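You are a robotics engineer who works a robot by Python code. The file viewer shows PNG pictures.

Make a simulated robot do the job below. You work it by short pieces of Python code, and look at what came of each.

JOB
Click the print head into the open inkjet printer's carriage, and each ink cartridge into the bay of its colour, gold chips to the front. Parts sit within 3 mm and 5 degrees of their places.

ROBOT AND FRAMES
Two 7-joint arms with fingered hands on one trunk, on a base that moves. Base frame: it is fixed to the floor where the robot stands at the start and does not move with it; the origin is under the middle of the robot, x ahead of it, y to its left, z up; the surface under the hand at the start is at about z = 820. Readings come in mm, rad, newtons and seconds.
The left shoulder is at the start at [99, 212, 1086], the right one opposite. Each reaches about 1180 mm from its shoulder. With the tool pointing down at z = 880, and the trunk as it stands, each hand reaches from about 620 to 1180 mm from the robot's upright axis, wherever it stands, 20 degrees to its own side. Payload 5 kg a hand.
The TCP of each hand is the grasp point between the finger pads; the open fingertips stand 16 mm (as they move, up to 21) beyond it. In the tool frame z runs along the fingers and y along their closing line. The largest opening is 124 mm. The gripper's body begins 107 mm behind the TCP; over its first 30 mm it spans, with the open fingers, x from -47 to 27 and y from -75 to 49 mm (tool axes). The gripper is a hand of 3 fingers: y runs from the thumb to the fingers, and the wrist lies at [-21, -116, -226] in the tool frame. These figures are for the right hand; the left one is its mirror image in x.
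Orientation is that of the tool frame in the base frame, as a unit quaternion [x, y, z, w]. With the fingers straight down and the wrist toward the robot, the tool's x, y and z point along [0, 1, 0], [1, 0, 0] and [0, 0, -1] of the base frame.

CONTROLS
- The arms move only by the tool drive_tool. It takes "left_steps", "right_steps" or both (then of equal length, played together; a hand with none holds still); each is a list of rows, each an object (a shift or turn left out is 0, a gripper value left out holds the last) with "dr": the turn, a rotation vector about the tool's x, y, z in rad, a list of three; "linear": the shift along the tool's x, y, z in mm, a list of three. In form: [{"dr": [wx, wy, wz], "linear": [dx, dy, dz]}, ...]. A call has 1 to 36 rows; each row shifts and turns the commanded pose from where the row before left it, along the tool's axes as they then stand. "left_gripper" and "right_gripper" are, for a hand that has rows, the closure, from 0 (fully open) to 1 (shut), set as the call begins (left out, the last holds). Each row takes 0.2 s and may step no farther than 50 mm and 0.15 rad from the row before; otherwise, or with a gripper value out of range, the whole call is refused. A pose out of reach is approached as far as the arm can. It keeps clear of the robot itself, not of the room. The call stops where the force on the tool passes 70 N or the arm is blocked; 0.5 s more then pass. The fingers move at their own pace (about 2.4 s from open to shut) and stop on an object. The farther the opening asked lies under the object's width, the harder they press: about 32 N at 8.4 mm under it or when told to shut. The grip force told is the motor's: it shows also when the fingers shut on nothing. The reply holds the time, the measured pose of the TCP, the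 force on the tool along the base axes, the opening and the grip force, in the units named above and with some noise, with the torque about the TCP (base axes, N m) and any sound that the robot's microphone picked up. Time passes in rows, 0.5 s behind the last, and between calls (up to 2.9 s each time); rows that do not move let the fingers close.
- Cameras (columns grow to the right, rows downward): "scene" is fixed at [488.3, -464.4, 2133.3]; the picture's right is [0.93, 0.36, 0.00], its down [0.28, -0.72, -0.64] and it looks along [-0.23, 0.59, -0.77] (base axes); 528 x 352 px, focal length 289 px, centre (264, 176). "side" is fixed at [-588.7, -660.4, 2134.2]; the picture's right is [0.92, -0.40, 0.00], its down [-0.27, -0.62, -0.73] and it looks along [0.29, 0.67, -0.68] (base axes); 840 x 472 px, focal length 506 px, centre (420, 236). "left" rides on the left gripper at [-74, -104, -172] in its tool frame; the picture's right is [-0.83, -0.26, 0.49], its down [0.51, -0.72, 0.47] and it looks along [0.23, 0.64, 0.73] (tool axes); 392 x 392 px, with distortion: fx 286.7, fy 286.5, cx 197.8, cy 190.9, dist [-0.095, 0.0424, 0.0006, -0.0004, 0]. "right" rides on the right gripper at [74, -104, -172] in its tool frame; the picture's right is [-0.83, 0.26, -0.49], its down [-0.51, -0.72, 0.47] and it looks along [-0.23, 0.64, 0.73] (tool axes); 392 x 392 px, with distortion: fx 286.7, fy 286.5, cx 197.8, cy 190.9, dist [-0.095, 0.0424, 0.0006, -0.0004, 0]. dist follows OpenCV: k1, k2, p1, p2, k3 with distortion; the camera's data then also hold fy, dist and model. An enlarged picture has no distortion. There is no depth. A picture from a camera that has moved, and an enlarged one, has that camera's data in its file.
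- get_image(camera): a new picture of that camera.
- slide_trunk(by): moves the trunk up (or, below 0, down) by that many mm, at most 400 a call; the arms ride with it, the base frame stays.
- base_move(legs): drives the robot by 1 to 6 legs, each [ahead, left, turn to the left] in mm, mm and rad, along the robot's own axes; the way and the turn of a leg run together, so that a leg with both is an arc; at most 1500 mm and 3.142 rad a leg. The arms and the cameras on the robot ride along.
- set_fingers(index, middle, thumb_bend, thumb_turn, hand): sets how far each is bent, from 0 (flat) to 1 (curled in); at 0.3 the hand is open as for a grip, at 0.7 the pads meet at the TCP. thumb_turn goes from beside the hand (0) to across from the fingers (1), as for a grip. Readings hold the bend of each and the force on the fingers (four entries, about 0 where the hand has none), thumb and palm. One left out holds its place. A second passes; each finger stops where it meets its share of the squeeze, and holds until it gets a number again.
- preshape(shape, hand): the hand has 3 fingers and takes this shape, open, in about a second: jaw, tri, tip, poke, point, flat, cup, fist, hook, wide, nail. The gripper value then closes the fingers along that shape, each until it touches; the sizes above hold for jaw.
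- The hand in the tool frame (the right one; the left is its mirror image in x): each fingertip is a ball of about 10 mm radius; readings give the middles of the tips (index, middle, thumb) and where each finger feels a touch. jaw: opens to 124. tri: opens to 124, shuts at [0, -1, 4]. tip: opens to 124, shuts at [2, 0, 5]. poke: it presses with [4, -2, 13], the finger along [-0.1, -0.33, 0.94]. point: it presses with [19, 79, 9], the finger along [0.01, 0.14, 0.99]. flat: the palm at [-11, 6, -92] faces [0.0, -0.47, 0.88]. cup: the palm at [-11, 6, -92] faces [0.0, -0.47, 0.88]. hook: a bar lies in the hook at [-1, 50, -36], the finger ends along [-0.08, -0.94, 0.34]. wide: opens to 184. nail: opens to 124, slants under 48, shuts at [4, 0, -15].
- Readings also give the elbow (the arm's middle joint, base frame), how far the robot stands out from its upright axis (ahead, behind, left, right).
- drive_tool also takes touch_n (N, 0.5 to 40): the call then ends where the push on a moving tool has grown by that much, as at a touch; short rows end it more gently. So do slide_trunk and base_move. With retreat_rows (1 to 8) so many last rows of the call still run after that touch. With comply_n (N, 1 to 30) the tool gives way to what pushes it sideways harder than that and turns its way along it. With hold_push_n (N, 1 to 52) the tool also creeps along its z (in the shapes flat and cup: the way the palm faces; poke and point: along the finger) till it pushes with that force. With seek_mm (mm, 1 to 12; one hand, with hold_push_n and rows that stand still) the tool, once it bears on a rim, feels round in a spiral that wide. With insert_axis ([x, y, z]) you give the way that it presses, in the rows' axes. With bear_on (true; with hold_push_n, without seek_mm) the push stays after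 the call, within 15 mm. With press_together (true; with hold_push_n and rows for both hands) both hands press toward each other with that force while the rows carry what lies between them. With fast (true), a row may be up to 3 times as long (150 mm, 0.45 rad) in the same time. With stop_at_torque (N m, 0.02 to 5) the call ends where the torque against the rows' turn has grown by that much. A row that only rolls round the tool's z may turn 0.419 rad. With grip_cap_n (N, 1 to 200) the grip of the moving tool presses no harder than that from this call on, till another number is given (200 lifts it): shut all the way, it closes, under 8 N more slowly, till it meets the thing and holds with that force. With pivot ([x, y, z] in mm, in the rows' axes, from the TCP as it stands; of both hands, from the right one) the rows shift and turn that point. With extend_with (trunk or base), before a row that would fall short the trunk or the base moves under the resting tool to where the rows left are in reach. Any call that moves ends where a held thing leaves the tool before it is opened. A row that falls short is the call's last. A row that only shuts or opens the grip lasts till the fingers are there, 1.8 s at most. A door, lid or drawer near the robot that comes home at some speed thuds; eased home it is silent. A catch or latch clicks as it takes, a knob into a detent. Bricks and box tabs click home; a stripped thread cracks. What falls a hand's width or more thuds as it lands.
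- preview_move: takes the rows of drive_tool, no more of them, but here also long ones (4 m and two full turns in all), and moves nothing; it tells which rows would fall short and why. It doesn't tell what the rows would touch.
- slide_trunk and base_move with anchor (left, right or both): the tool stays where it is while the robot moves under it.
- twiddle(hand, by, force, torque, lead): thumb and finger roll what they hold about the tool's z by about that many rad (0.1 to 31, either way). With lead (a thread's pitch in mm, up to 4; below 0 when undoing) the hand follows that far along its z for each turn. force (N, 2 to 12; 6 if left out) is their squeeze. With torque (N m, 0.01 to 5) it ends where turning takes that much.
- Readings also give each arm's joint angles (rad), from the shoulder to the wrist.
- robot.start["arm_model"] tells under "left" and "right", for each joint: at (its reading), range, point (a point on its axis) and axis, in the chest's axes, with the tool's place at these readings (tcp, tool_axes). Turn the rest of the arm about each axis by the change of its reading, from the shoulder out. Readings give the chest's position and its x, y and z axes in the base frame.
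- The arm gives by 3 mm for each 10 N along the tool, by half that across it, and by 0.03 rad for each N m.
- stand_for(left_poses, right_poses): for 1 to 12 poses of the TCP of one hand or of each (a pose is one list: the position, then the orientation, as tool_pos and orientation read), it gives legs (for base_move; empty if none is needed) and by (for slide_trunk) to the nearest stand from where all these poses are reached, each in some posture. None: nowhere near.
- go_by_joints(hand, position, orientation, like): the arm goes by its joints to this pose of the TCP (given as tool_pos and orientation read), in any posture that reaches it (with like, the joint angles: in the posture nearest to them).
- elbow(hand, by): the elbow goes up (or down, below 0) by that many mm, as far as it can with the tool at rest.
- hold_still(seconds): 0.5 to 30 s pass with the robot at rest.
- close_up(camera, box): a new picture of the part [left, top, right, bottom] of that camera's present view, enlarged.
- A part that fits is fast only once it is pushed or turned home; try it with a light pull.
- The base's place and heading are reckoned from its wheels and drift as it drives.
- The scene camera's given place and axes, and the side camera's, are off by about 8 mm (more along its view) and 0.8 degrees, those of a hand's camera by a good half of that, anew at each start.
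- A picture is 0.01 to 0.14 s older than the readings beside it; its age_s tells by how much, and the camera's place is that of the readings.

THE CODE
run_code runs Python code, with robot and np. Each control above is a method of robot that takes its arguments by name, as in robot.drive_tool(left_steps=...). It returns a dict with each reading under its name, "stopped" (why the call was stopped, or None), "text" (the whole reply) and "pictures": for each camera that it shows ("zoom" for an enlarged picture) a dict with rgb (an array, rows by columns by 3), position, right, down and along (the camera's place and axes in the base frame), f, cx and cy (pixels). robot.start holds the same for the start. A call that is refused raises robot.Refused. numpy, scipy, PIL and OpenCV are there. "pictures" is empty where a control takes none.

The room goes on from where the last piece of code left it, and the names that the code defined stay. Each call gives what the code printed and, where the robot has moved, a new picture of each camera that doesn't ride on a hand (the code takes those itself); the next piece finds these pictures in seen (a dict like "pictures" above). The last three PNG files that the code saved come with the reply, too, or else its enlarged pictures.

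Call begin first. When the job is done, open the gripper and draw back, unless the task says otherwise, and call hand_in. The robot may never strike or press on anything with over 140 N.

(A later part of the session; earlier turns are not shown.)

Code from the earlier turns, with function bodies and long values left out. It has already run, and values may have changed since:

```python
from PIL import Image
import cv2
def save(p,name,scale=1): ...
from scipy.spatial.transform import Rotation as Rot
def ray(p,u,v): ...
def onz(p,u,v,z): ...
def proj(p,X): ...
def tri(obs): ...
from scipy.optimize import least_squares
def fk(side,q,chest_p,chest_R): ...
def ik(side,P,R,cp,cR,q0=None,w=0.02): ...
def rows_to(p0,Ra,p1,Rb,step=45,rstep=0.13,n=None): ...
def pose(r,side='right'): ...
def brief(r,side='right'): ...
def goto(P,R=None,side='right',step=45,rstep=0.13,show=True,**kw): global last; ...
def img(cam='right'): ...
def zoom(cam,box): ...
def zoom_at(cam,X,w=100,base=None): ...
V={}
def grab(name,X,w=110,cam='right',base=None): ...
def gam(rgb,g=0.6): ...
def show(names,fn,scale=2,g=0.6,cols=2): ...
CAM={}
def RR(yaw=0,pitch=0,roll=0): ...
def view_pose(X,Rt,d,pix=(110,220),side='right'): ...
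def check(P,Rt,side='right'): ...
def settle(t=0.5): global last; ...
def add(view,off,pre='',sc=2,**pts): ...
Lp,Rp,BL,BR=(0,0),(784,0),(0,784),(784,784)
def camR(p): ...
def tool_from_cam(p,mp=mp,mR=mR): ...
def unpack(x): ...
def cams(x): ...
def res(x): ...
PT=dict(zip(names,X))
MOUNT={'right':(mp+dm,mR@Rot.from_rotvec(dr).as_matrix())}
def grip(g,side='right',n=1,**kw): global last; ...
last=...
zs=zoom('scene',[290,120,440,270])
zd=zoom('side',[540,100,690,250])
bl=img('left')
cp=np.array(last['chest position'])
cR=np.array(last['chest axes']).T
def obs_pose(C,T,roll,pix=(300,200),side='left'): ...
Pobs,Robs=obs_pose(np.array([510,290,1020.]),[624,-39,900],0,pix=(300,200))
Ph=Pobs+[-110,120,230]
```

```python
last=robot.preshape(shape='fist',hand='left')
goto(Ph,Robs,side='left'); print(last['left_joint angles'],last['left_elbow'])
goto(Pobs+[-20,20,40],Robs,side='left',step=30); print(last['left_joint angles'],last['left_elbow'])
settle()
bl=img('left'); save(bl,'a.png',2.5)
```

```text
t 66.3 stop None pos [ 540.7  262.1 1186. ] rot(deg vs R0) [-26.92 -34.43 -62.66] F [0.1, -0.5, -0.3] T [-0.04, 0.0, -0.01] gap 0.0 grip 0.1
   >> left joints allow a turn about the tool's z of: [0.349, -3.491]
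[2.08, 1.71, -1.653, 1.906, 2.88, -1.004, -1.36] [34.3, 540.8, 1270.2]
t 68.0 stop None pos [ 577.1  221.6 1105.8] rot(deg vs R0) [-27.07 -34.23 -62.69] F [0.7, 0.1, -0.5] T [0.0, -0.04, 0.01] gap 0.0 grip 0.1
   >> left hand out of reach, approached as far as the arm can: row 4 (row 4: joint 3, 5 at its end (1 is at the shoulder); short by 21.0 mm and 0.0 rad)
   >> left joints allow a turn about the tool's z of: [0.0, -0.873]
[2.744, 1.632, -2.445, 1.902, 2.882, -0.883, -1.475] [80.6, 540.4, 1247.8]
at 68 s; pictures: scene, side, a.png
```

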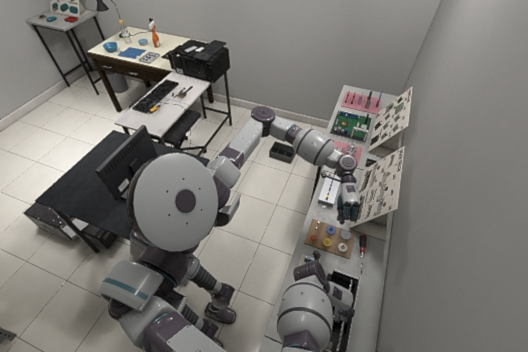

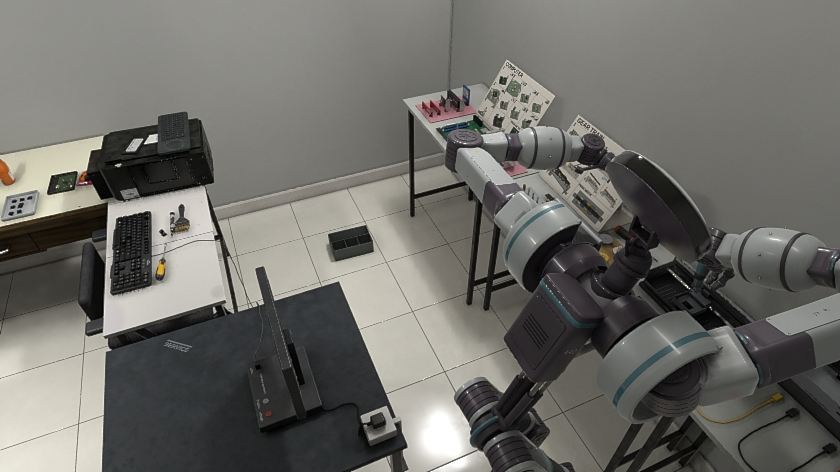

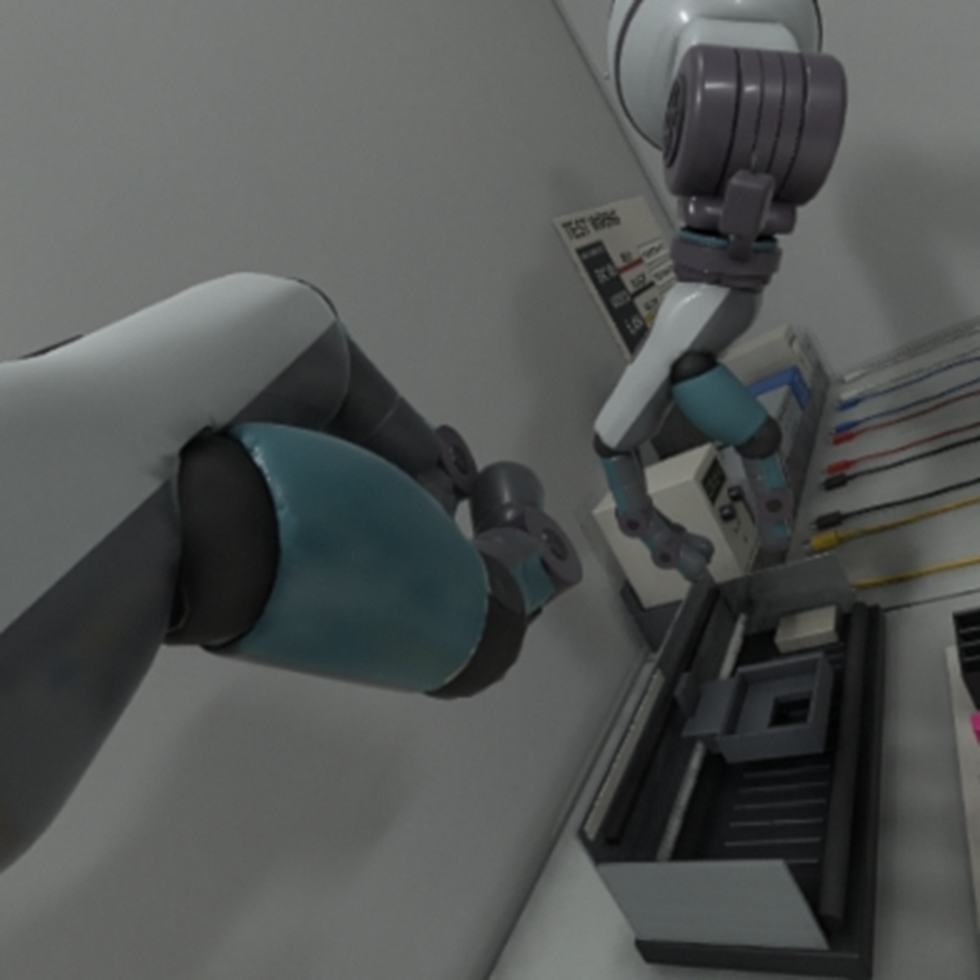

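```python
goto(Ph+[-20,0,0],Robs,side='left'); print(last['left_joint angles'],last['left_elbow'])
last=robot.elbow(hand='left',by=-220); brief(last,'left'); print(last['left_joint angles'],last['left_elbow'])
```

```text
t 69.7 stop None pos [ 520.5  262.7 1186.7] rot(deg vs R0) [-26.73 -34.41 -62.45] F [-0.5, -0.1, 0.1] T [-0.04, 0.0, -0.03] gap 0.0 grip 0.0
   >> left joints allow a turn about the tool's z of: [2.269, -3.491]
[2.62, 1.791, -2.07, 1.951, 2.73, -1.049, -1.206] [16.8, 535.1, 1213.1]
t 71.2 stop None pos [ 520.2  262.3 1186.9] rot(deg vs R0) [-26.89 -34.22 -62.59] F [0.3, 0.1, 0.1] T [-0.02, 0.02, -0.01] gap 0.0 grip 0.0
   >> left hand out of reach, approached as far as the arm can: row 1
[2.929, 1.843, -2.297, 1.951, 2.625, -1.094, -1.105] [23.1, 529.4, 1171.9]
at 71 s; pictures: scene, side
```

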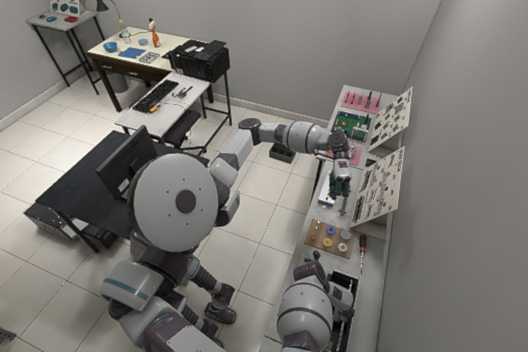

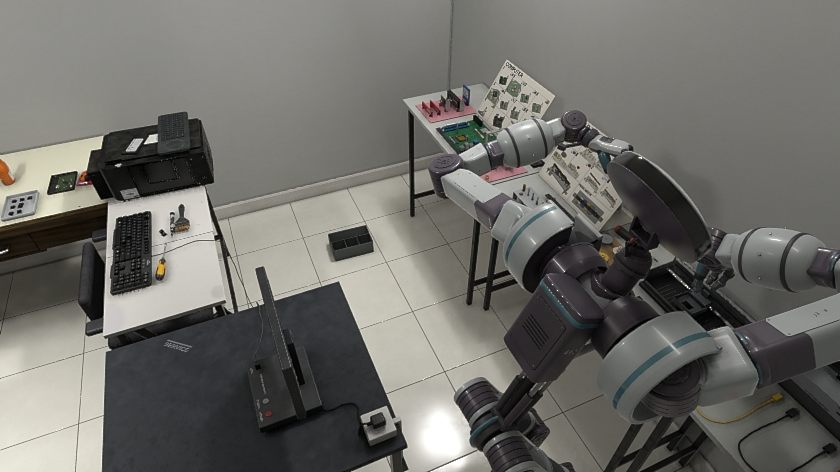

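```python
cp=np.array(last['chest position']); cR=np.array(last['chest axes']).T
qa=np.array(last['left_joint angles']); qb=ik('left',Ph+[-20,0,0],Robs,cp,cR,np.array([0.49,0.95,0.5,1.91,2.19,-1.41,-0.76]))[0]
for s in np.linspace(0,1,9):
    p,T,pts=fk('left',qa+(qb-qa)*s,cp,cR); print(round(s,2),np.round(p),'wrist',np.round(pts[5]),'elbow',np.round(pts[3]))
print(qb)
```

```text
0.0 [ 518.  262. 1187.] wrist [ 451.  489. 1279.] elbow [  22.  530. 1173.]
0.12 [ 519.  264. 1219.] wrist [ 459.  474. 1350.] elbow [  37.  539. 1234.]
0.25 [ 531.  237. 1245.] wrist [ 486.  432. 1402.] elbow [  77.  541. 1274.]
0.38 [ 544.  195. 1259.] wrist [ 517.  382. 1429.] elbow [ 128.  537. 1283.]
0.5 [ 554.  155. 1263.] wrist [ 541.  344. 1433.] elbow [ 177.  528. 1259.]
0.62 [ 558.  133. 1261.] wrist [ 552.  333. 1418.] elbow [ 207.  516. 1208.]
0.75 [ 558.  142. 1250.] wrist [ 547.  357. 1386.] elbow [ 208.  500. 1139.]
0.88 [ 549.  186. 1226.] wrist [ 518.  413. 1336.] elbow [ 173.  483. 1067.]
1.0 [ 520.  262. 1186.] wrist [ 453.  490. 1278.] elbow [ 103.  461. 1008.]
[ 0.46  0.95  0.57  1.95  2.21 -1.41 -0.74]
at 71 s; pictures: none, as the robot has not moved
```

```python
last=robot.go_by_joints(hand='left',position=(Ph+[-20,0,0]).tolist(),orientation=Rot.from_matrix(Robs).as_quat().tolist(),like=qb.tolist())
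brief(last,'left'); print(last['left_joint angles'],last['left_elbow'])
goto(Pobs+[-10,10,20],Robs,side='left',step=30); print(last['left_joint angles'],last['left_elbow'])
last=robot.preshape(shape='tip',hand='right'); grip(0.55)
goto([624,-39,960],RR(0)); settle()
bl=img('left'); save(bl,'a.png',2)
z=grab('L1',[624,-39,940],130,cam='left',base=bl); show(['L1'],'b.png',scale=3,g=0.7)
print(last['right_fingertips'],last['right_finger_gap'])
```

```text
t 82.4 stop None pos [ 520.4  262.3 1185.1] rot(deg vs R0) [-26.82 -34.5  -62.54] F [-0.4, -0.9, -0.3] T [-0.03, -0.01, -0.01] gap 0.0 grip 0.1
[-0.225, 1.302, 0.852, 1.95, 2.632, -1.089, -1.114] [22.5, 529.5, 1173.9]
t 85.1 stop None pos [639. 153. 976.] rot(deg vs R0) [-26.91 -34.43 -62.91] F [0.2, -0.4, 0.0] T [0.0, 0.0, 0.04] gap 0.0 grip 0.1
   >> left joints allow a turn about the tool's z of: [2.269, -0.698]
[0.623, 1.114, -0.302, 1.775, 2.403, -0.894, -1.304] [142.9, 487.5, 1071.3]
t 89.0 stop None pos [624.7 -38.4 958.9] rot(deg vs R0) [-0.16  0.16 -0.16] F [-0.3, -0.2, -1.0] T [-0.01, 0.01, -0.01] gap 55.3 grip 0.0
   >> right joints allow a turn about the tool's z of: [5.061, -1.047]
[[0.7, 38.2, 4.3], [-12.7, -3.8, -56.0], [-0.4, -39.2, 4.2]] 55.3
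at 90 s; pictures: scene, side, a.png, b.png
```

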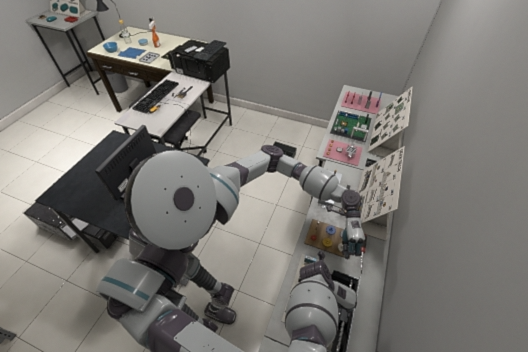

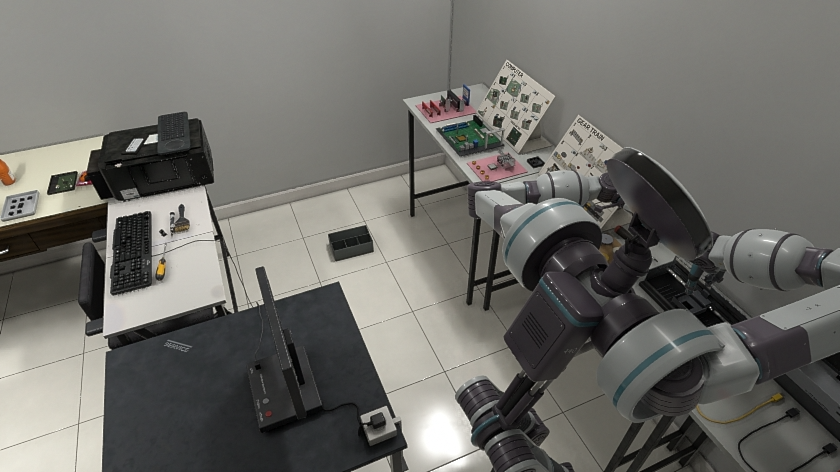

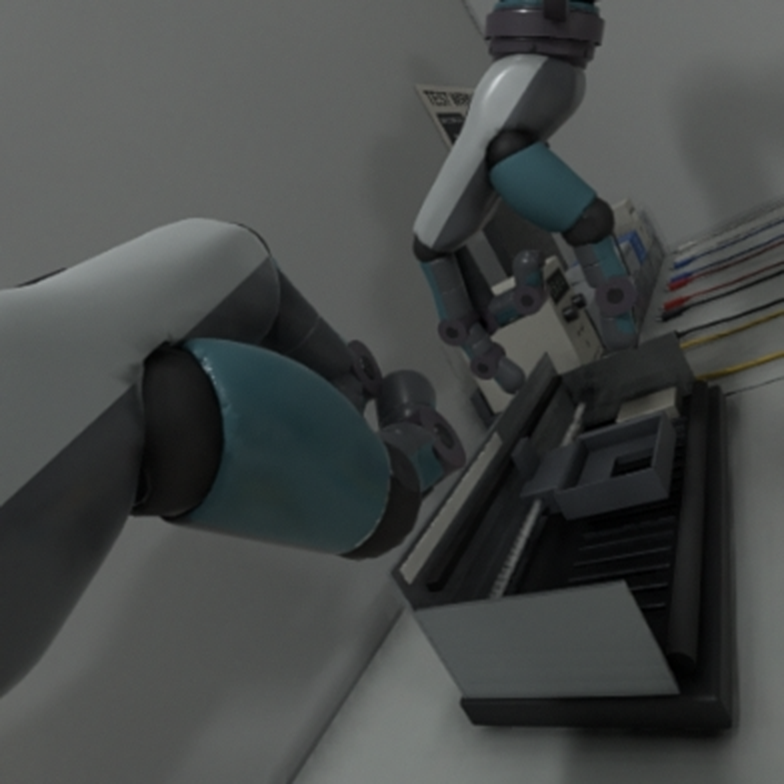

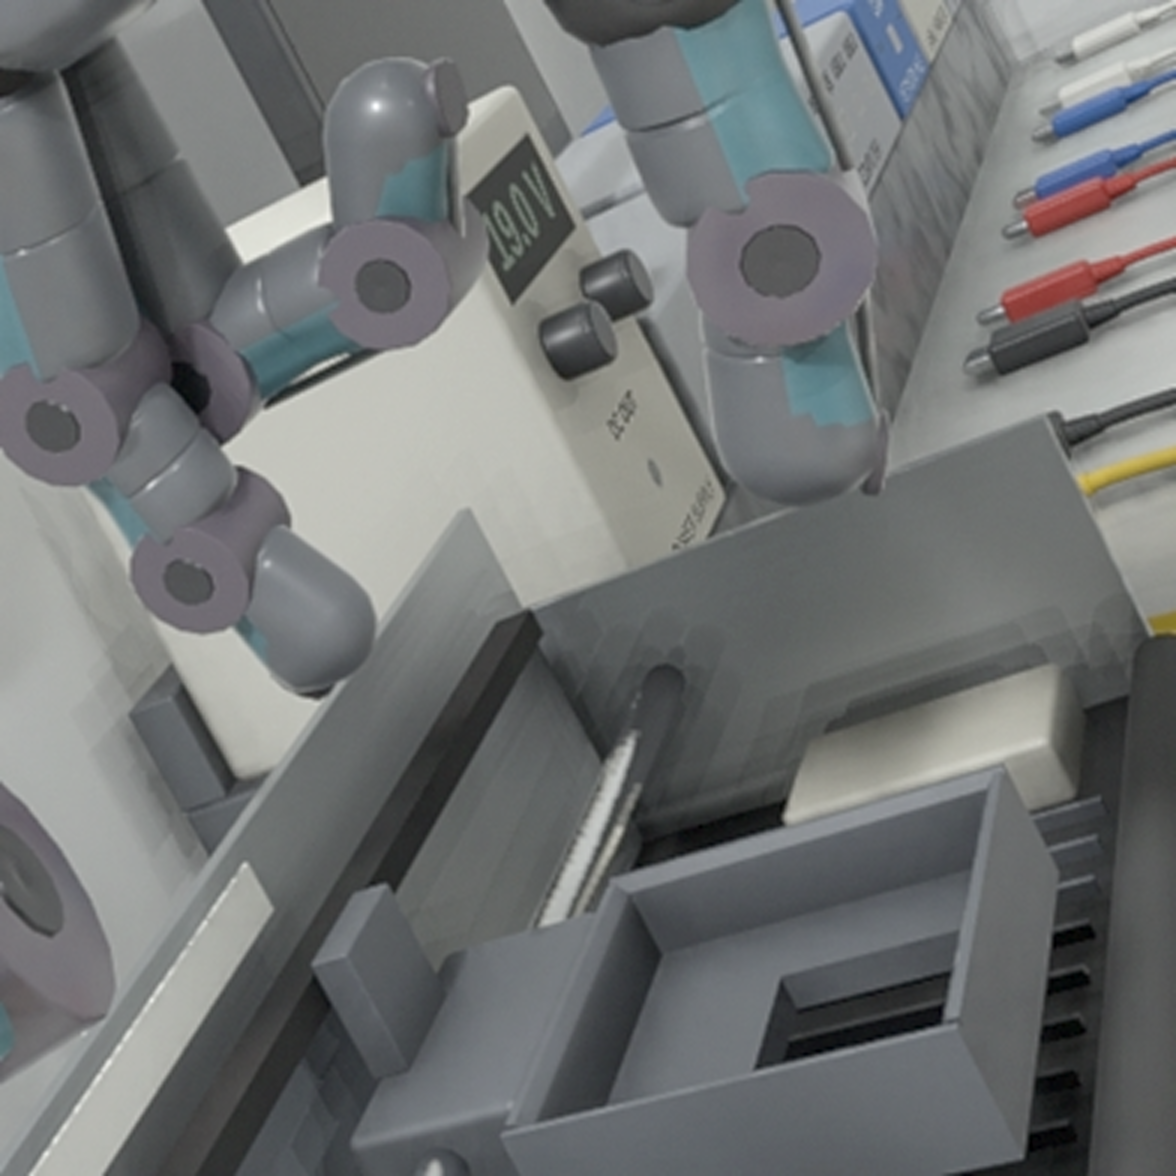

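```python
def fitcam(p,pts,sc=1,off=(0,0),sp=4,sr=.5,verbose=True):
    o=np.array(p['position'],float);Rc=camR(p)
    W=np.array([PT[k] if isinstance(k,str) else k for k in pts]); U=(np.array(list(pts.values()),float)-off)/sc-.5
    def f(x):
        c=(W-o-x[:3])@(Rot.from_rotvec(x[3:]).as_matrix()@Rc)
        return np.r_[((p['f']*c[:,:2]/c[:,2:]+[p['cx'],p['cy']]-U)/.6).ravel(),x[:3]/sp,x[3:]/np.radians(sr)]
    s=least_squares(f,np.zeros(6),loss='soft_l1',x_scale='jac')
    Rn=Rot.from_rotvec(s.x[3:]).as_matrix()@Rc
    q=dict(p); q.update(position=o+s.x[:3],right=Rn[:,0],down=Rn[:,1],along=Rn[:,2])
    if verbose: print('fitcam d',s.x[:3],np.degrees(s.x[3:]),'rms px',(f(s.x)[:-6]*.6).std().round(2))
    return q
def onplane(p,u,v,axis,val,sc=1,off=(0,0)):
    o,d=ray(p,(u-off[0])/sc-.5,(v-off[1])/sc-.5); return o+d*(val-o[axis])/d[axis]
L1=fitcam(V['L1'],dict(tT=(313,962),tU=(356,889),tW=(410,1068),tV=(440,986),rK=(503,1131),rI=(958,1023),rJ=(1003,767),rL=(611,879),fF=(663,953),hB=(778,978),oG=(1025,1155),oH=(1058,870)),sc=3)
tp,tR=pose(last)
print('tcp',tp)
for n,uv,y in [('idx tip inner',(374,628),-39),('idx tip bottom',(330,692),-39),('idx back',(262,660),-39),('DIP outer',(132,580),-31),('DIP low',(170,628),-31),('PIP outer',(-5,430),-31),('PIP low',(30,480),-31),('thumb inner',(712,430),-39),('thumb bottom',(790,503),-39),('thumb outer',(880,440),-39)]:
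    print(n,onplane(L1,*uv,1,y,3)-tp)
print('back plate top',tri([(V['f7'],(868-784)/2,65/2),(L1,468/3,508/3)]))
```

```text
fitcam d [1.71 6.3  1.64] [-0.65  0.39 -0.31] rms px 0.68
tcp [624.6 -38.6 959. ]
idx tip inner [31.3  -0.4  -9.86]
idx tip bottom [ 42.72  -0.4  -16.94]
idx back [50.42 -0.4  -8.29]
DIP outer [59.6  7.6 13.1]
DIP low [57.73  7.6   3.79]
PIP outer [68.25  7.6  43.35]
PIP low [67.02  7.6  33.95]
thumb inner [-26.7   -0.4   -0.52]
thumb bottom [-31.72  -0.4  -14.17]
thumb outer [-45.83  -0.4  -10.32]
back plate top (array([ 692.39, -195.18,  924.47]), [1.0818634388029507, 1.0818634388031891])
at 90 s; pictures: none, as the robot has not moved
```

```python
cp=np.array(last['chest position']); cR=np.array(last['chest axes']).T
for P in ([624,-39,900],[624,-39,960]):
  for seq in (range(0,91,15),range(0,-271,-15)):
    q=np.array(last['right_joint angles'])
    for yaw in seq:
        a_=ik('right',np.array(P,float),RR(yaw),cp,cR,q); q=a_[0]
    print(P,yaw,q,'err %.1f m %.2f'%(a_[1],a_[2]),np.round(a_[3]))
def preview(seq,side='right'):
    p,Ra=pose(last,side); rows=[]
    for P,Rb in seq:
        rows+=rows_to(p,Ra,P,Rb,n=1); p,Ra=np.array(P,float),Rb
    print(robot.preview_move(**{side+'_steps':rows})['text'])
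preview([([482,-88,950],RR(-90)),([482,-88,860],RR(-90)),([482,-88,960],RR(-90)),([600,-60,970],RR(0)),([624,-39,960],RR(90)),([624,-39,890],RR(90))])
for v,uv in (('c1',(738,0)),): pass
print('plate top pts',onplane(L1,468,508,0,692,3),onplane(L1,20,1100,0,692,3))
```

```text
[624, -39, 900] 90 [ 2.45  0.12 -2.57  1.78 -2.82 -0.25 -1.72] err 0.0 m 0.00 [ 503. -399. 1467.]
[624, -39, 900] -270 [ 1.43  0.46 -1.19  1.77 -1.78  1.17  2.71] err 0.0 m 0.29 [ 446. -545. 1057.]
[624, -39, 960] 90 [ 2.48  0.25 -2.42  1.96 -1.57  0.1  -3.  ] err 22.0 m 0.00 [ 487. -458. 1481.]
[624, -39, 960] -270 [ 1.63  0.5  -1.33  1.81 -1.64  1.09  2.78] err 0.0 m 0.22 [ 475. -561. 1136.]
every row is in reach
right fingertips at the last pose, as now bent (base frame): [[625.0, -1.0, 885.0], [638.0, -43.0, 947.0], [625.0, -78.0, 887.0]]
plate top pts [ 692.   -190.91  926.15] [692.    50.37 929.5 ]
at 90 s; pictures: scene, side
```

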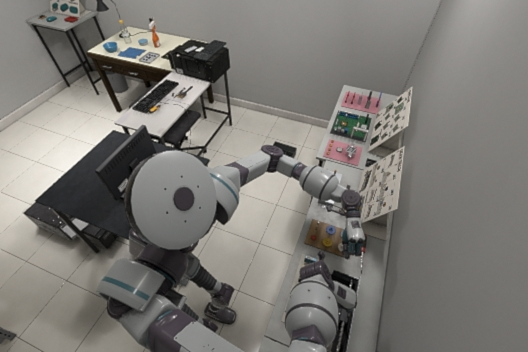

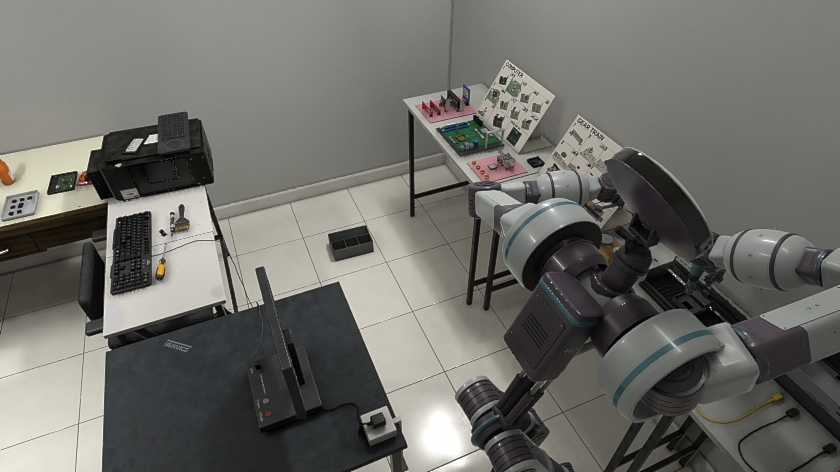

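```python
def corr(p,side='right'):
    # picture with the calibrated mount
    tp,tR=tool_from_cam(p) if side=='right' else None
    if 'tool' in p:
        tp=(tp+p['tool'][0])/2; tR=Rot.from_matrix([tR,p['tool'][1]]).mean().as_matrix()
    m,Rm=MOUNT[side]; Rn=tR@Rm
    q=dict(p); q.update(position=tp+tR@m,right=Rn[:,0],down=Rn[:,1],along=Rn[:,2]); return q
def overlay(p,segs=(),dots=(),scale=3,g=0.6,fn=None):
    im=cv2.resize(gam(p['rgb'],g),None,fx=scale,fy=scale,interpolation=cv2.INTER_CUBIC)
    f=lambda X:tuple(int(round(c*16)) for c in ((proj(p,X)+.5)*scale-.5))
    for a,b,*c in segs: cv2.line(im,f(a),f(b),c[0] if c else (255,0,0),1,cv2.LINE_AA,4)
    for a in dots: cv2.circle(im,f(a),48,(0,255,0),1,cv2.LINE_AA,4)
    if fn: Image.fromarray(im).save(fn)
    return im
def boxsegs(c,size,Rb=np.eye(3),col=(255,0,0)):
    c=np.array(c,float);h=np.array(size)/2;S=[]
    for ax in range(3):
        o=[i for i in range(3) if i!=ax]
        for s1 in(-1,1):
            for s2 in(-1,1):
                a=np.zeros(3);a[o[0]]=s1*h[o[0]];a[o[1]]=s2*h[o[1]];b=a.copy();a[ax]=-h[ax];b[ax]=h[ax]
                S.append((c+Rb@a,c+Rb@b,col))
    return S
Rz=lambda d:Rot.from_euler('z',d,degrees=True).as_matrix()
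HEAD=np.array([57.6,71.7,26.2]); H0=np.array([482.1,-88.5,850.4])
goto([580,-70,970],RR(0))
last=robot.preshape(shape='tri',hand='right'); grip(0.27)
goto([500,-85,950],RR(-89.25)); goto([482.1,-88.5,900],RR(-89.25),step=25); settle()
z=grab('g1',H0,140); z=corr(z)
tp,tR=pose(last); print(tp,last['right_fingertips'],last['right_joint angles'])
overlay(z,boxsegs(H0,HEAD,Rz(.75)),[tp+tR@t for t in last['right_fingertips']],fn='a.png')
save(img('left'),'b.png',2)
```

```text
t 91.0 stop None pos [579.1 -70.8 970.8] rot(deg vs R0) [-0.08  0.08  0.24] F [-0.1, -1.2, 0.0] T [0.0, 0.03, 0.03] gap 55.5 grip 0.1
   >> right joints allow a turn about the tool's z of: [4.887, -1.222]
t 96.7 stop None pos [500.6 -85.1 949.7] rot(deg vs R0) [  0.54  -0.36 -89.31] F [0.2, -0.1, 0.0] T [0.0, 0.01, -0.01] gap 91.4 grip 0.1
   >> right joints allow a turn about the tool's z of: [3.142, -3.316]
t 97.8 stop None pos [482.4 -88.4 899.7] rot(deg vs R0) [ -0.36  -0.18 -89.2 ] F [-0.3, 0.5, -0.5] T [0.0, 0.02, 0.0] gap 91.4 grip 0.1
   >> right joints allow a turn about the tool's z of: [2.967, -3.142]
[482.3 -88.4 899.8] [[12.1, 55.1, 5.2], [-11.7, 55.4, 4.5], [0.3, -56.4, 4.3]] [2.058, 0.075, -2.007, 1.939, -1.473, 1.766, 0.253]
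at 98 s; pictures: scene, side, a.png, b.png
```

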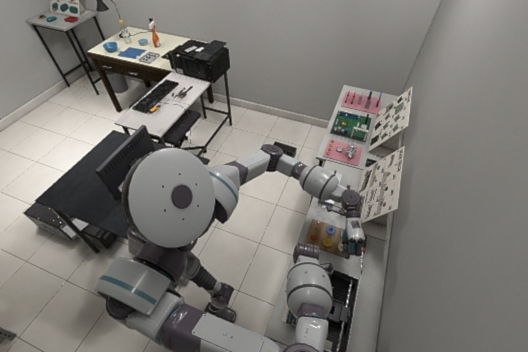

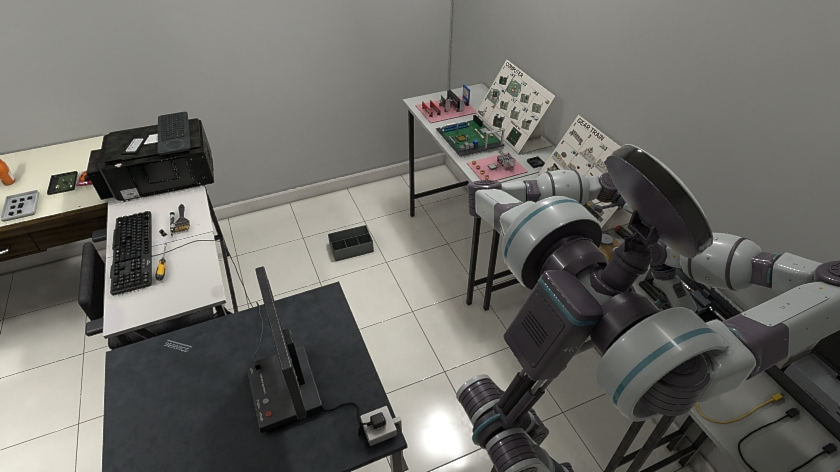

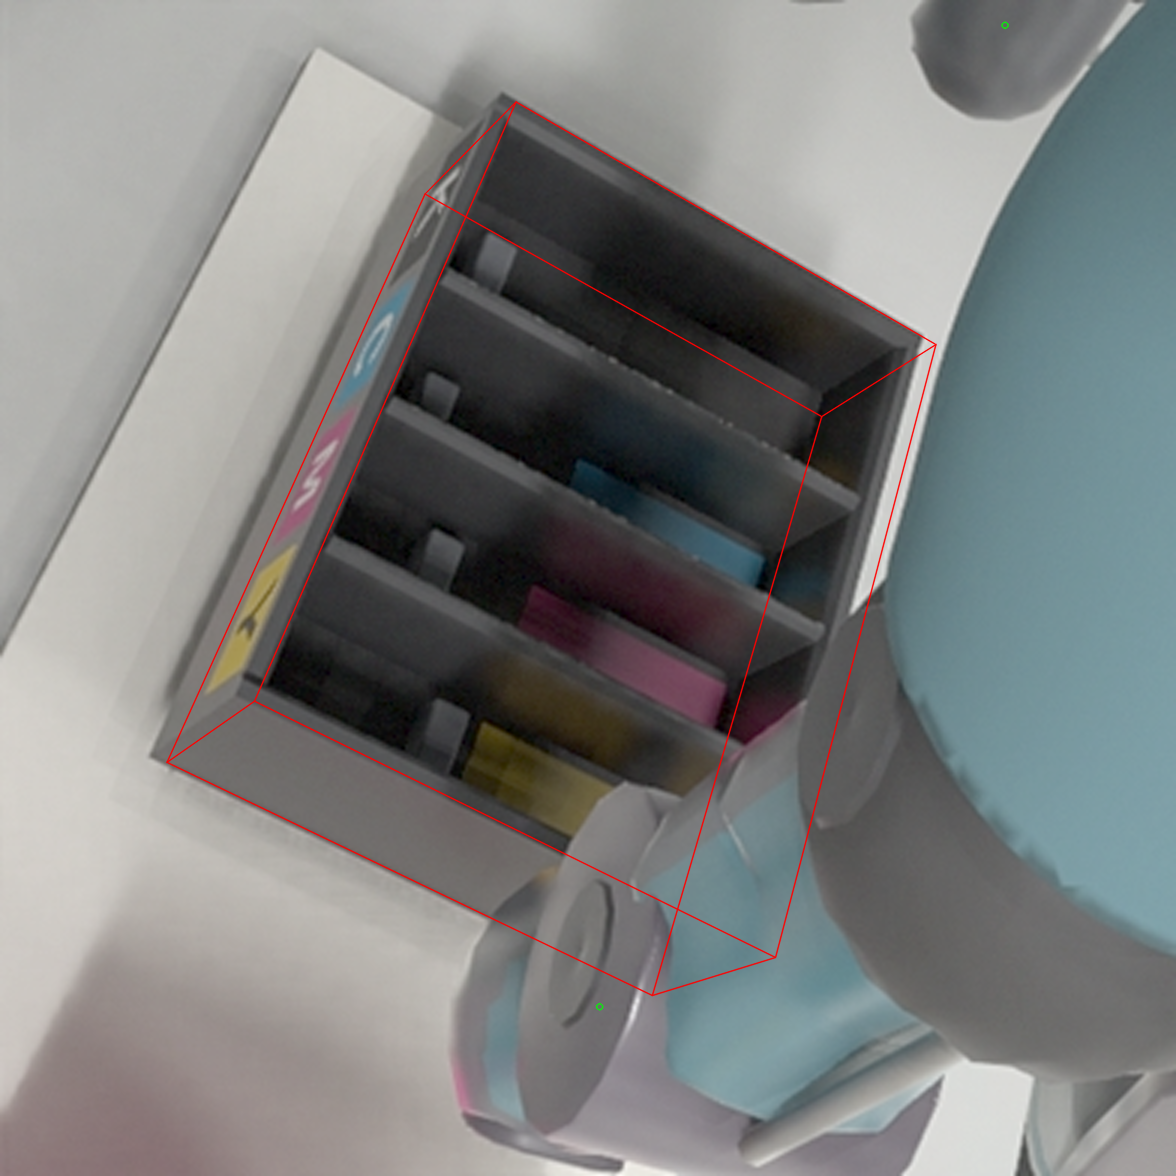

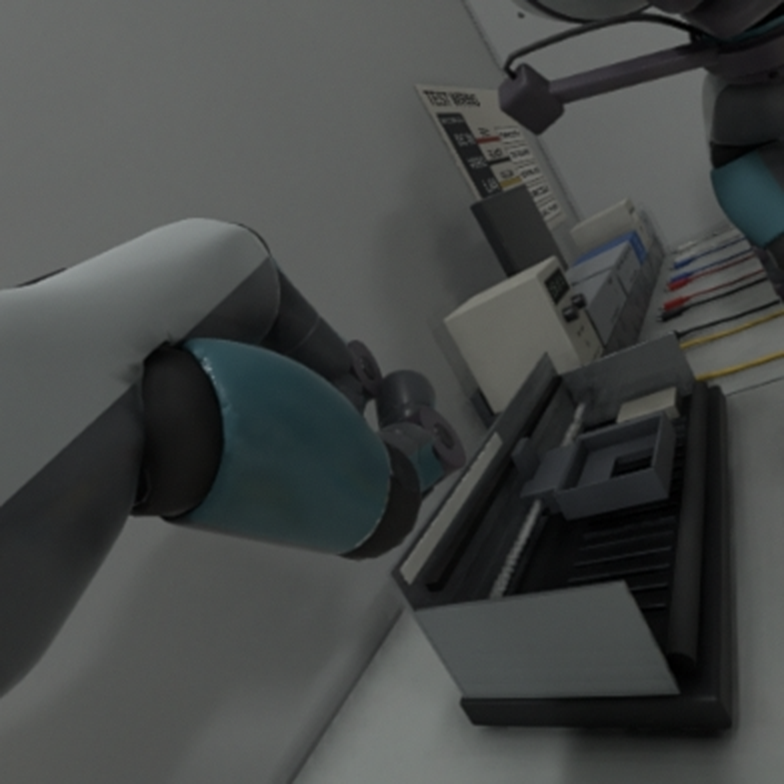

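```python
add('g1',Lp,sc=3,HB=(501,93),HD=(922,338),HA=(238,694),HAb=(150,756),c2=(577,459),m2=(532,586),y2=(485,722))
goto([483.4,-88.5,861.5],RR(-89.25),step=10,touch_n=4); settle()
z=corr(grab('g2',H0,150)); tp,tR=pose(last); print(tp)
im1=overlay(z,boxsegs(H0,HEAD,Rz(.75)),[tp+tR@t for t in last['right_fingertips']],scale=2)
grip(0.55,n=6,grip_cap_n=14); brief(last); print(last['right_fingertips'],last['right_finger forces'])
z=corr(grab('g3',H0,150)); tp,tR=pose(last)
im2=overlay(z,boxsegs(H0,HEAD,Rz(.75)),[tp+tR@t for t in last['right_fingertips']],scale=2)
Image.fromarray(np.hstack([im1,im2])).save('a.png')
```

```text
t 100.2 stop None pos [482.9 -88.6 861.2] rot(deg vs R0) [ -0.45  -0.09 -89.2 ] F [-0.1, 0.0, -0.2] T [0.02, 0.0, -0.01] gap 91.4 grip 0.1
   >> right joints allow a turn about the tool's z of: [2.967, -3.142]
[483.  -88.6 861.5]
t 103.5 stop None pos [483.4 -88.8 861.4] rot(deg vs R0) [ -0.45  -0.09 -89.2 ] F [0.4, 0.3, -1.1] T [-0.01, 0.04, -0.01] gap 65.3 grip 14.2
   >> right joints allow a turn about the tool's z of: [2.967, -3.142]
[[12.5, 40.8, 5.1], [-12.6, 41.6, 5.1], [0.4, -45.9, 2.9]] [7.1, 6.3, 0.1, 0.0, 13.4, 0.0]
at 104 s; pictures: scene, side, a.png
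```

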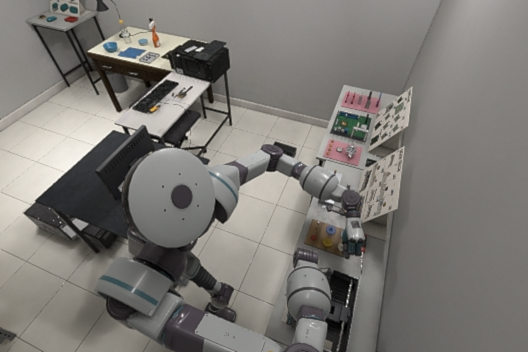

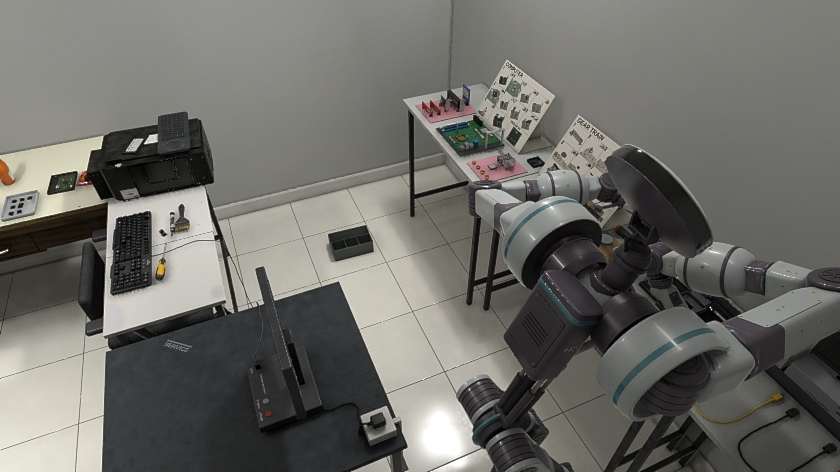

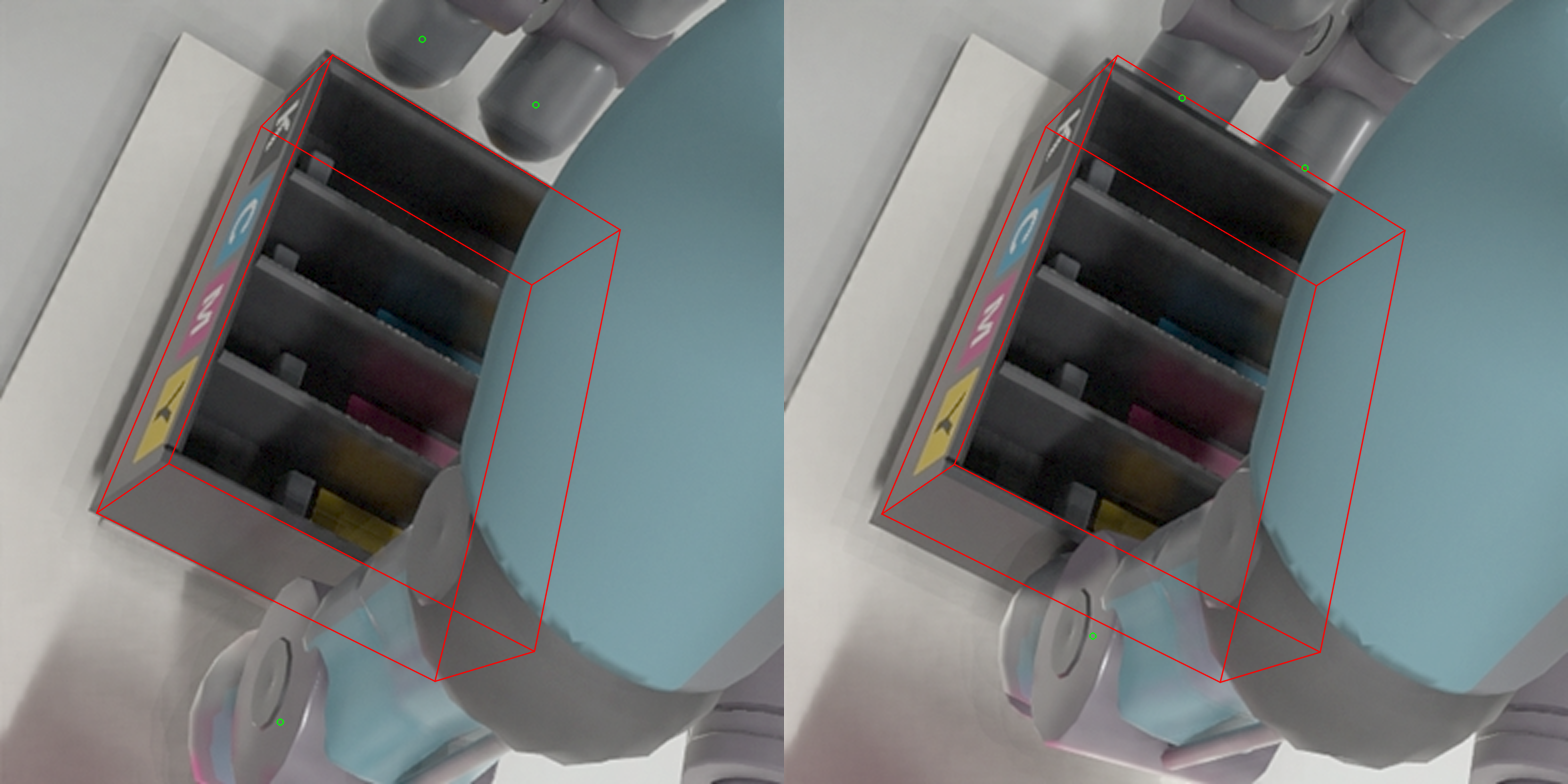

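```python
tp,tR=pose(last)
goto(tp+[0,0,24],RR(-89.25),step=6); 
z=corr(grab('g4',H0+[0,0,24],150))
goto(tp+[0,0,100],RR(-89.25),step=20)
z2=corr(grab('g5',H0+[0,0,100],150))
show(['g4','g5'],'a.png')
print(last['right_fingertips'],last['right_finger forces'])
preview([([530,-80,990],RR(-180)),([600,-50,1030],RR(-270)),([624,-39,900],RR(-270))])
```

```text
t 104.8 stop None pos [483.8 -87.1 884.9] rot(deg vs R0) [  0.18   0.36 -89.2 ] F [0.3, 0.8, 0.3] T [-0.02, 0.0, -0.01] gap 65.2 grip 13.7
   >> right joints allow a turn about the tool's z of: [2.967, -3.316]
t 106.1 stop None pos [482.5 -89.1 961.9] rot(deg vs R0) [  0.27   0.27 -89.2 ] F [-0.4, 0.1, -0.8] T [0.02, 0.01, -0.05] gap 65.2 grip 13.7
   >> right joints allow a turn about the tool's z of: [3.142, -3.316]
[[12.5, 40.8, 5.1], [-12.1, 42.0, 5.4], [-0.9, -46.3, 3.7]] [7.0, 6.4, 0.0, 0.0, 13.4, 0.1]
every row is in reach
right fingertips at the last pose, as now bent (base frame): [[612.0, 1.0, 895.0], [637.0, 2.0, 895.0], [626.0, -86.0, 896.0]]
at 106 s; pictures: scene, side, a.png
```

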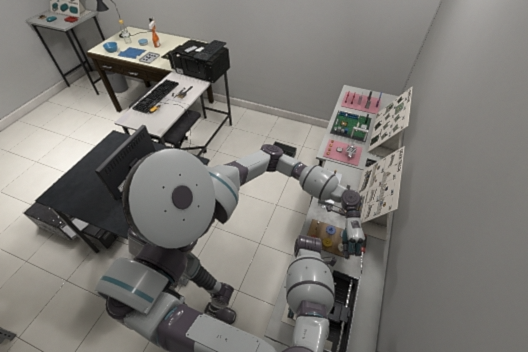

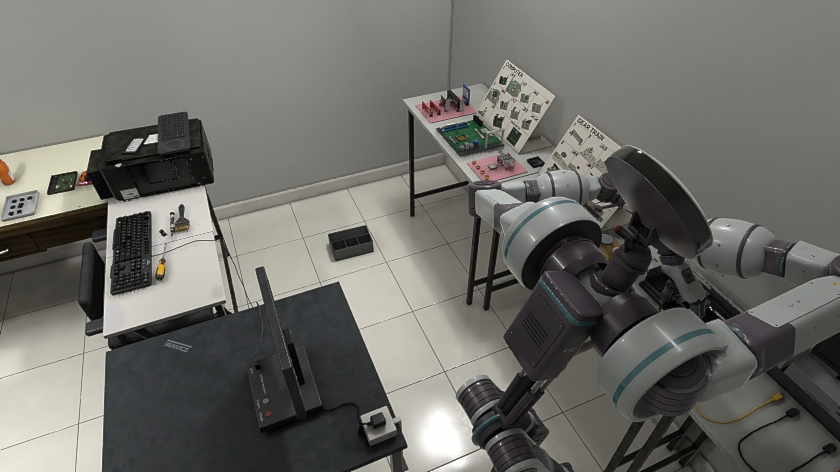

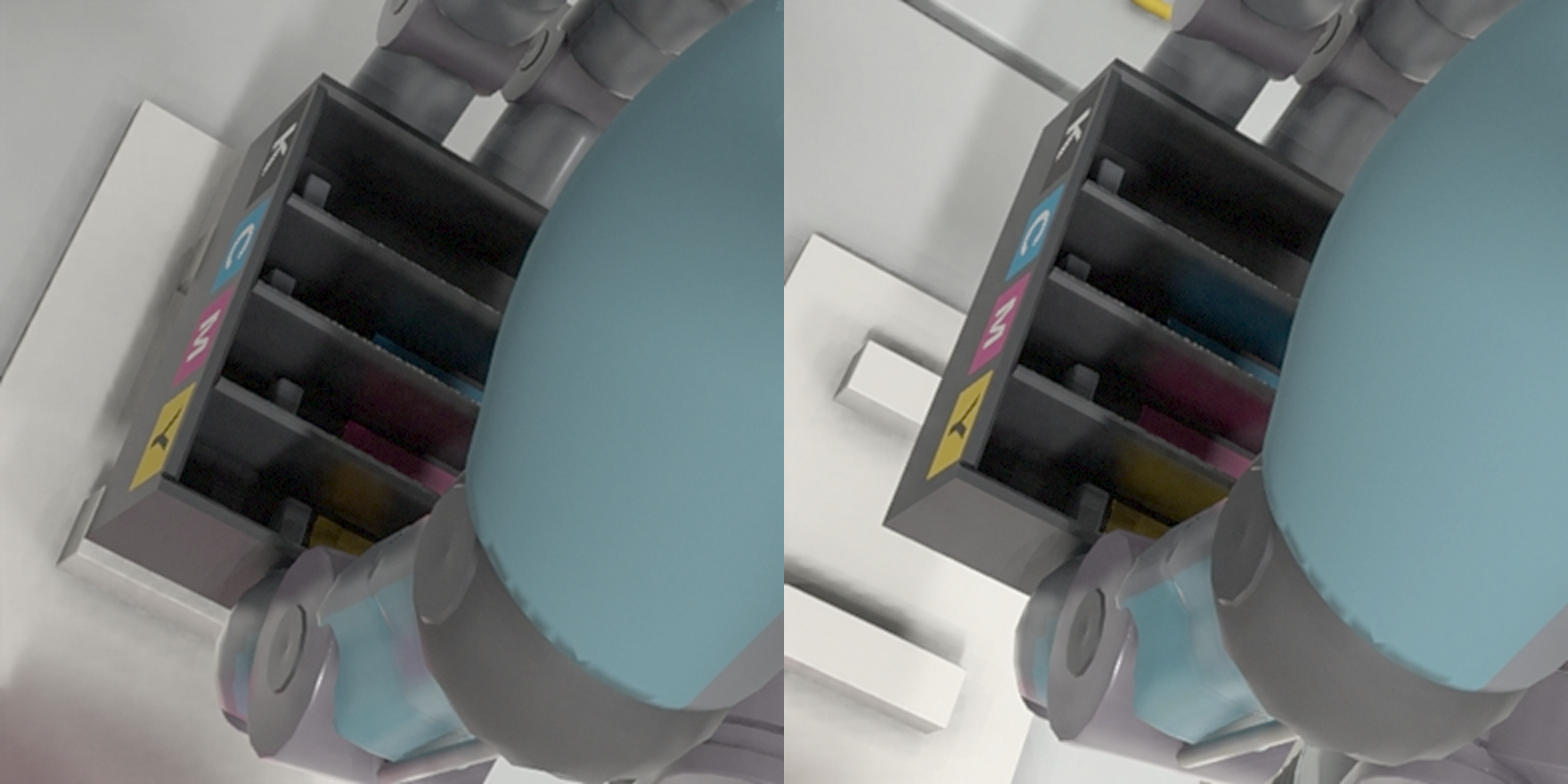

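```python
goto([530,-80,1000],RR(-180),rstep=0.1); goto([610,-45,1050],RR(-270),rstep=0.1); settle()
print(last['right_joint angles'],last['right_elbow'],last['right_finger forces'])
tp,tR=pose(last)
bl=img('left'); grab('L2',tp+[0,0,-12],90,cam='left',base=bl); grab('g6',tp+[0,0,-11],150)
show(['L2','g6'],'a.png')
```

```text
t 109.7 stop None pos [ 531.3  -81.  1001. ] rot(deg vs R0) [ -0.51   0.76 179.67] F [-0.5, 0.4, -0.8] T [-0.03, -0.01, 0.03] gap 64.6 grip 14.1
   >> right joints allow a turn about the tool's z of: [1.745, -4.363]
t 113.5 stop None pos [ 611.3  -45.4 1049.5] rot(deg vs R0) [ 0.54  0.   90.11] F [0.5, 0.5, -1.1] T [0.01, 0.01, 0.03] gap 64.6 grip 14.1
   >> right joints allow a turn about the tool's z of: [0.349, -5.934]
[2.429, 0.431, -2.133, 1.871, -0.867, 0.536, 2.543] [475.9, -535.4, 1453.8] [7.6, 6.3, 0.0, 0.1, 13.9, 0.0]
at 114 s; pictures: scene, side, a.png
```

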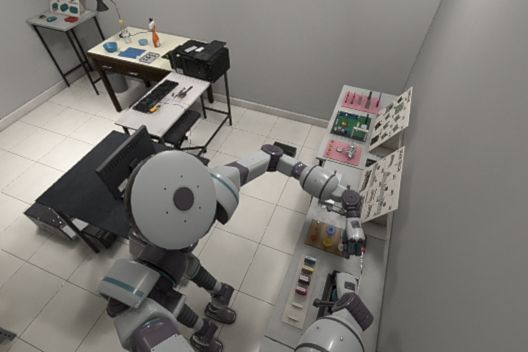

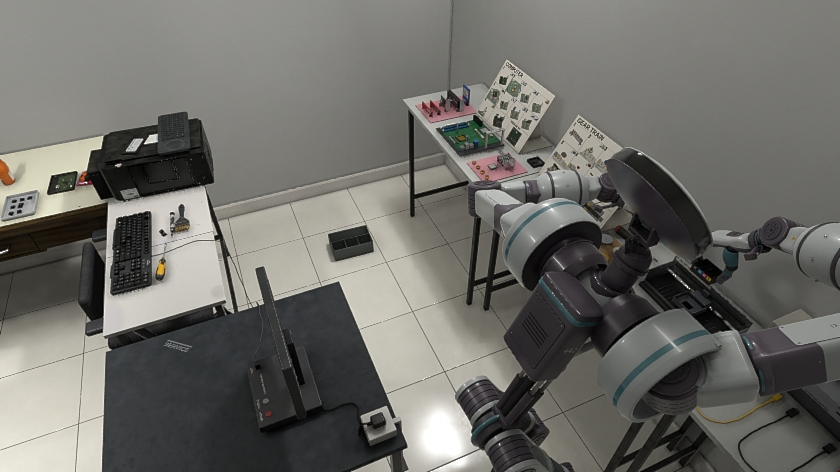

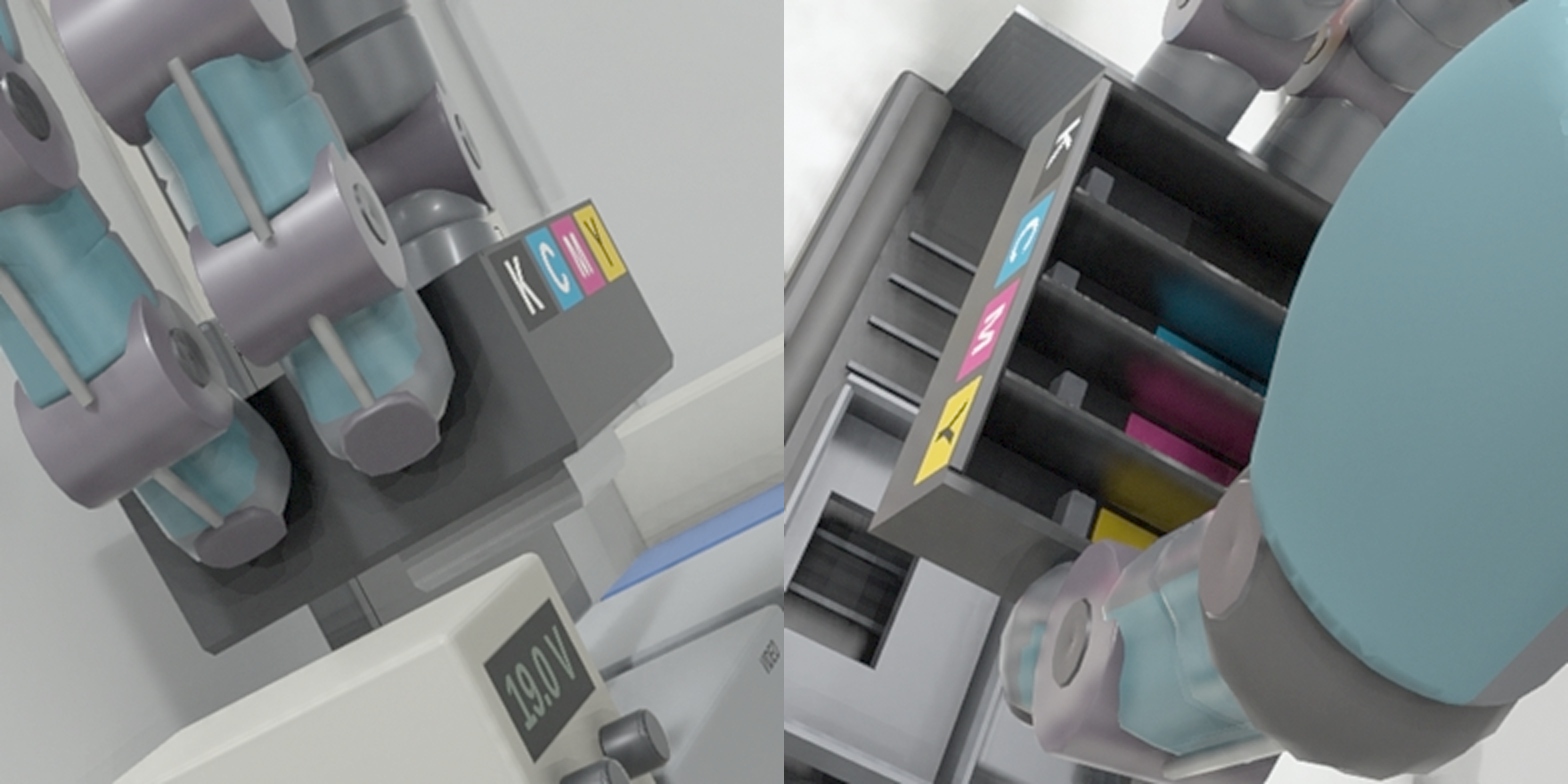

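```python
goto([624.4,-36.7,960],RR(-270.35),step=30); goto([624.4,-36.7,920],RR(-270.35),step=10,touch_n=3); settle()
print(last['right_joint angles'],last['right_elbow'])
tp,tR=pose(last)
grab('L3',[624,-39,892],90,cam='left'); grab('g7',[608,-45,892],150)
show(['L3'],'a.png',scale=3); show(['g7'],'b.png',scale=3)
```

```text
t 115.4 stop None pos [622.1 -36.  960.1] rot(deg vs R0) [-0.09 -0.09 89.77] F [-0.1, -0.8, -0.4] T [0.0, 0.03, 0.02] gap 65.5 grip 13.9
   >> right joints allow a turn about the tool's z of: [0.349, -5.934]
t 117.4 stop None pos [626.6 -37.1 919.6] rot(deg vs R0) [-0.09 -0.09 89.77] F [0.0, -1.0, -0.5] T [0.04, 0.0, 0.0] gap 65.5 grip 13.7
   >> right joints allow a turn about the tool's z of: [0.349, -5.934]
[2.269, 0.346, -2.234, 1.784, -0.944, 0.386, 2.501] [507.9, -498.0, 1387.4]
at 118 s; pictures: scene, side, a.png, b.png
```

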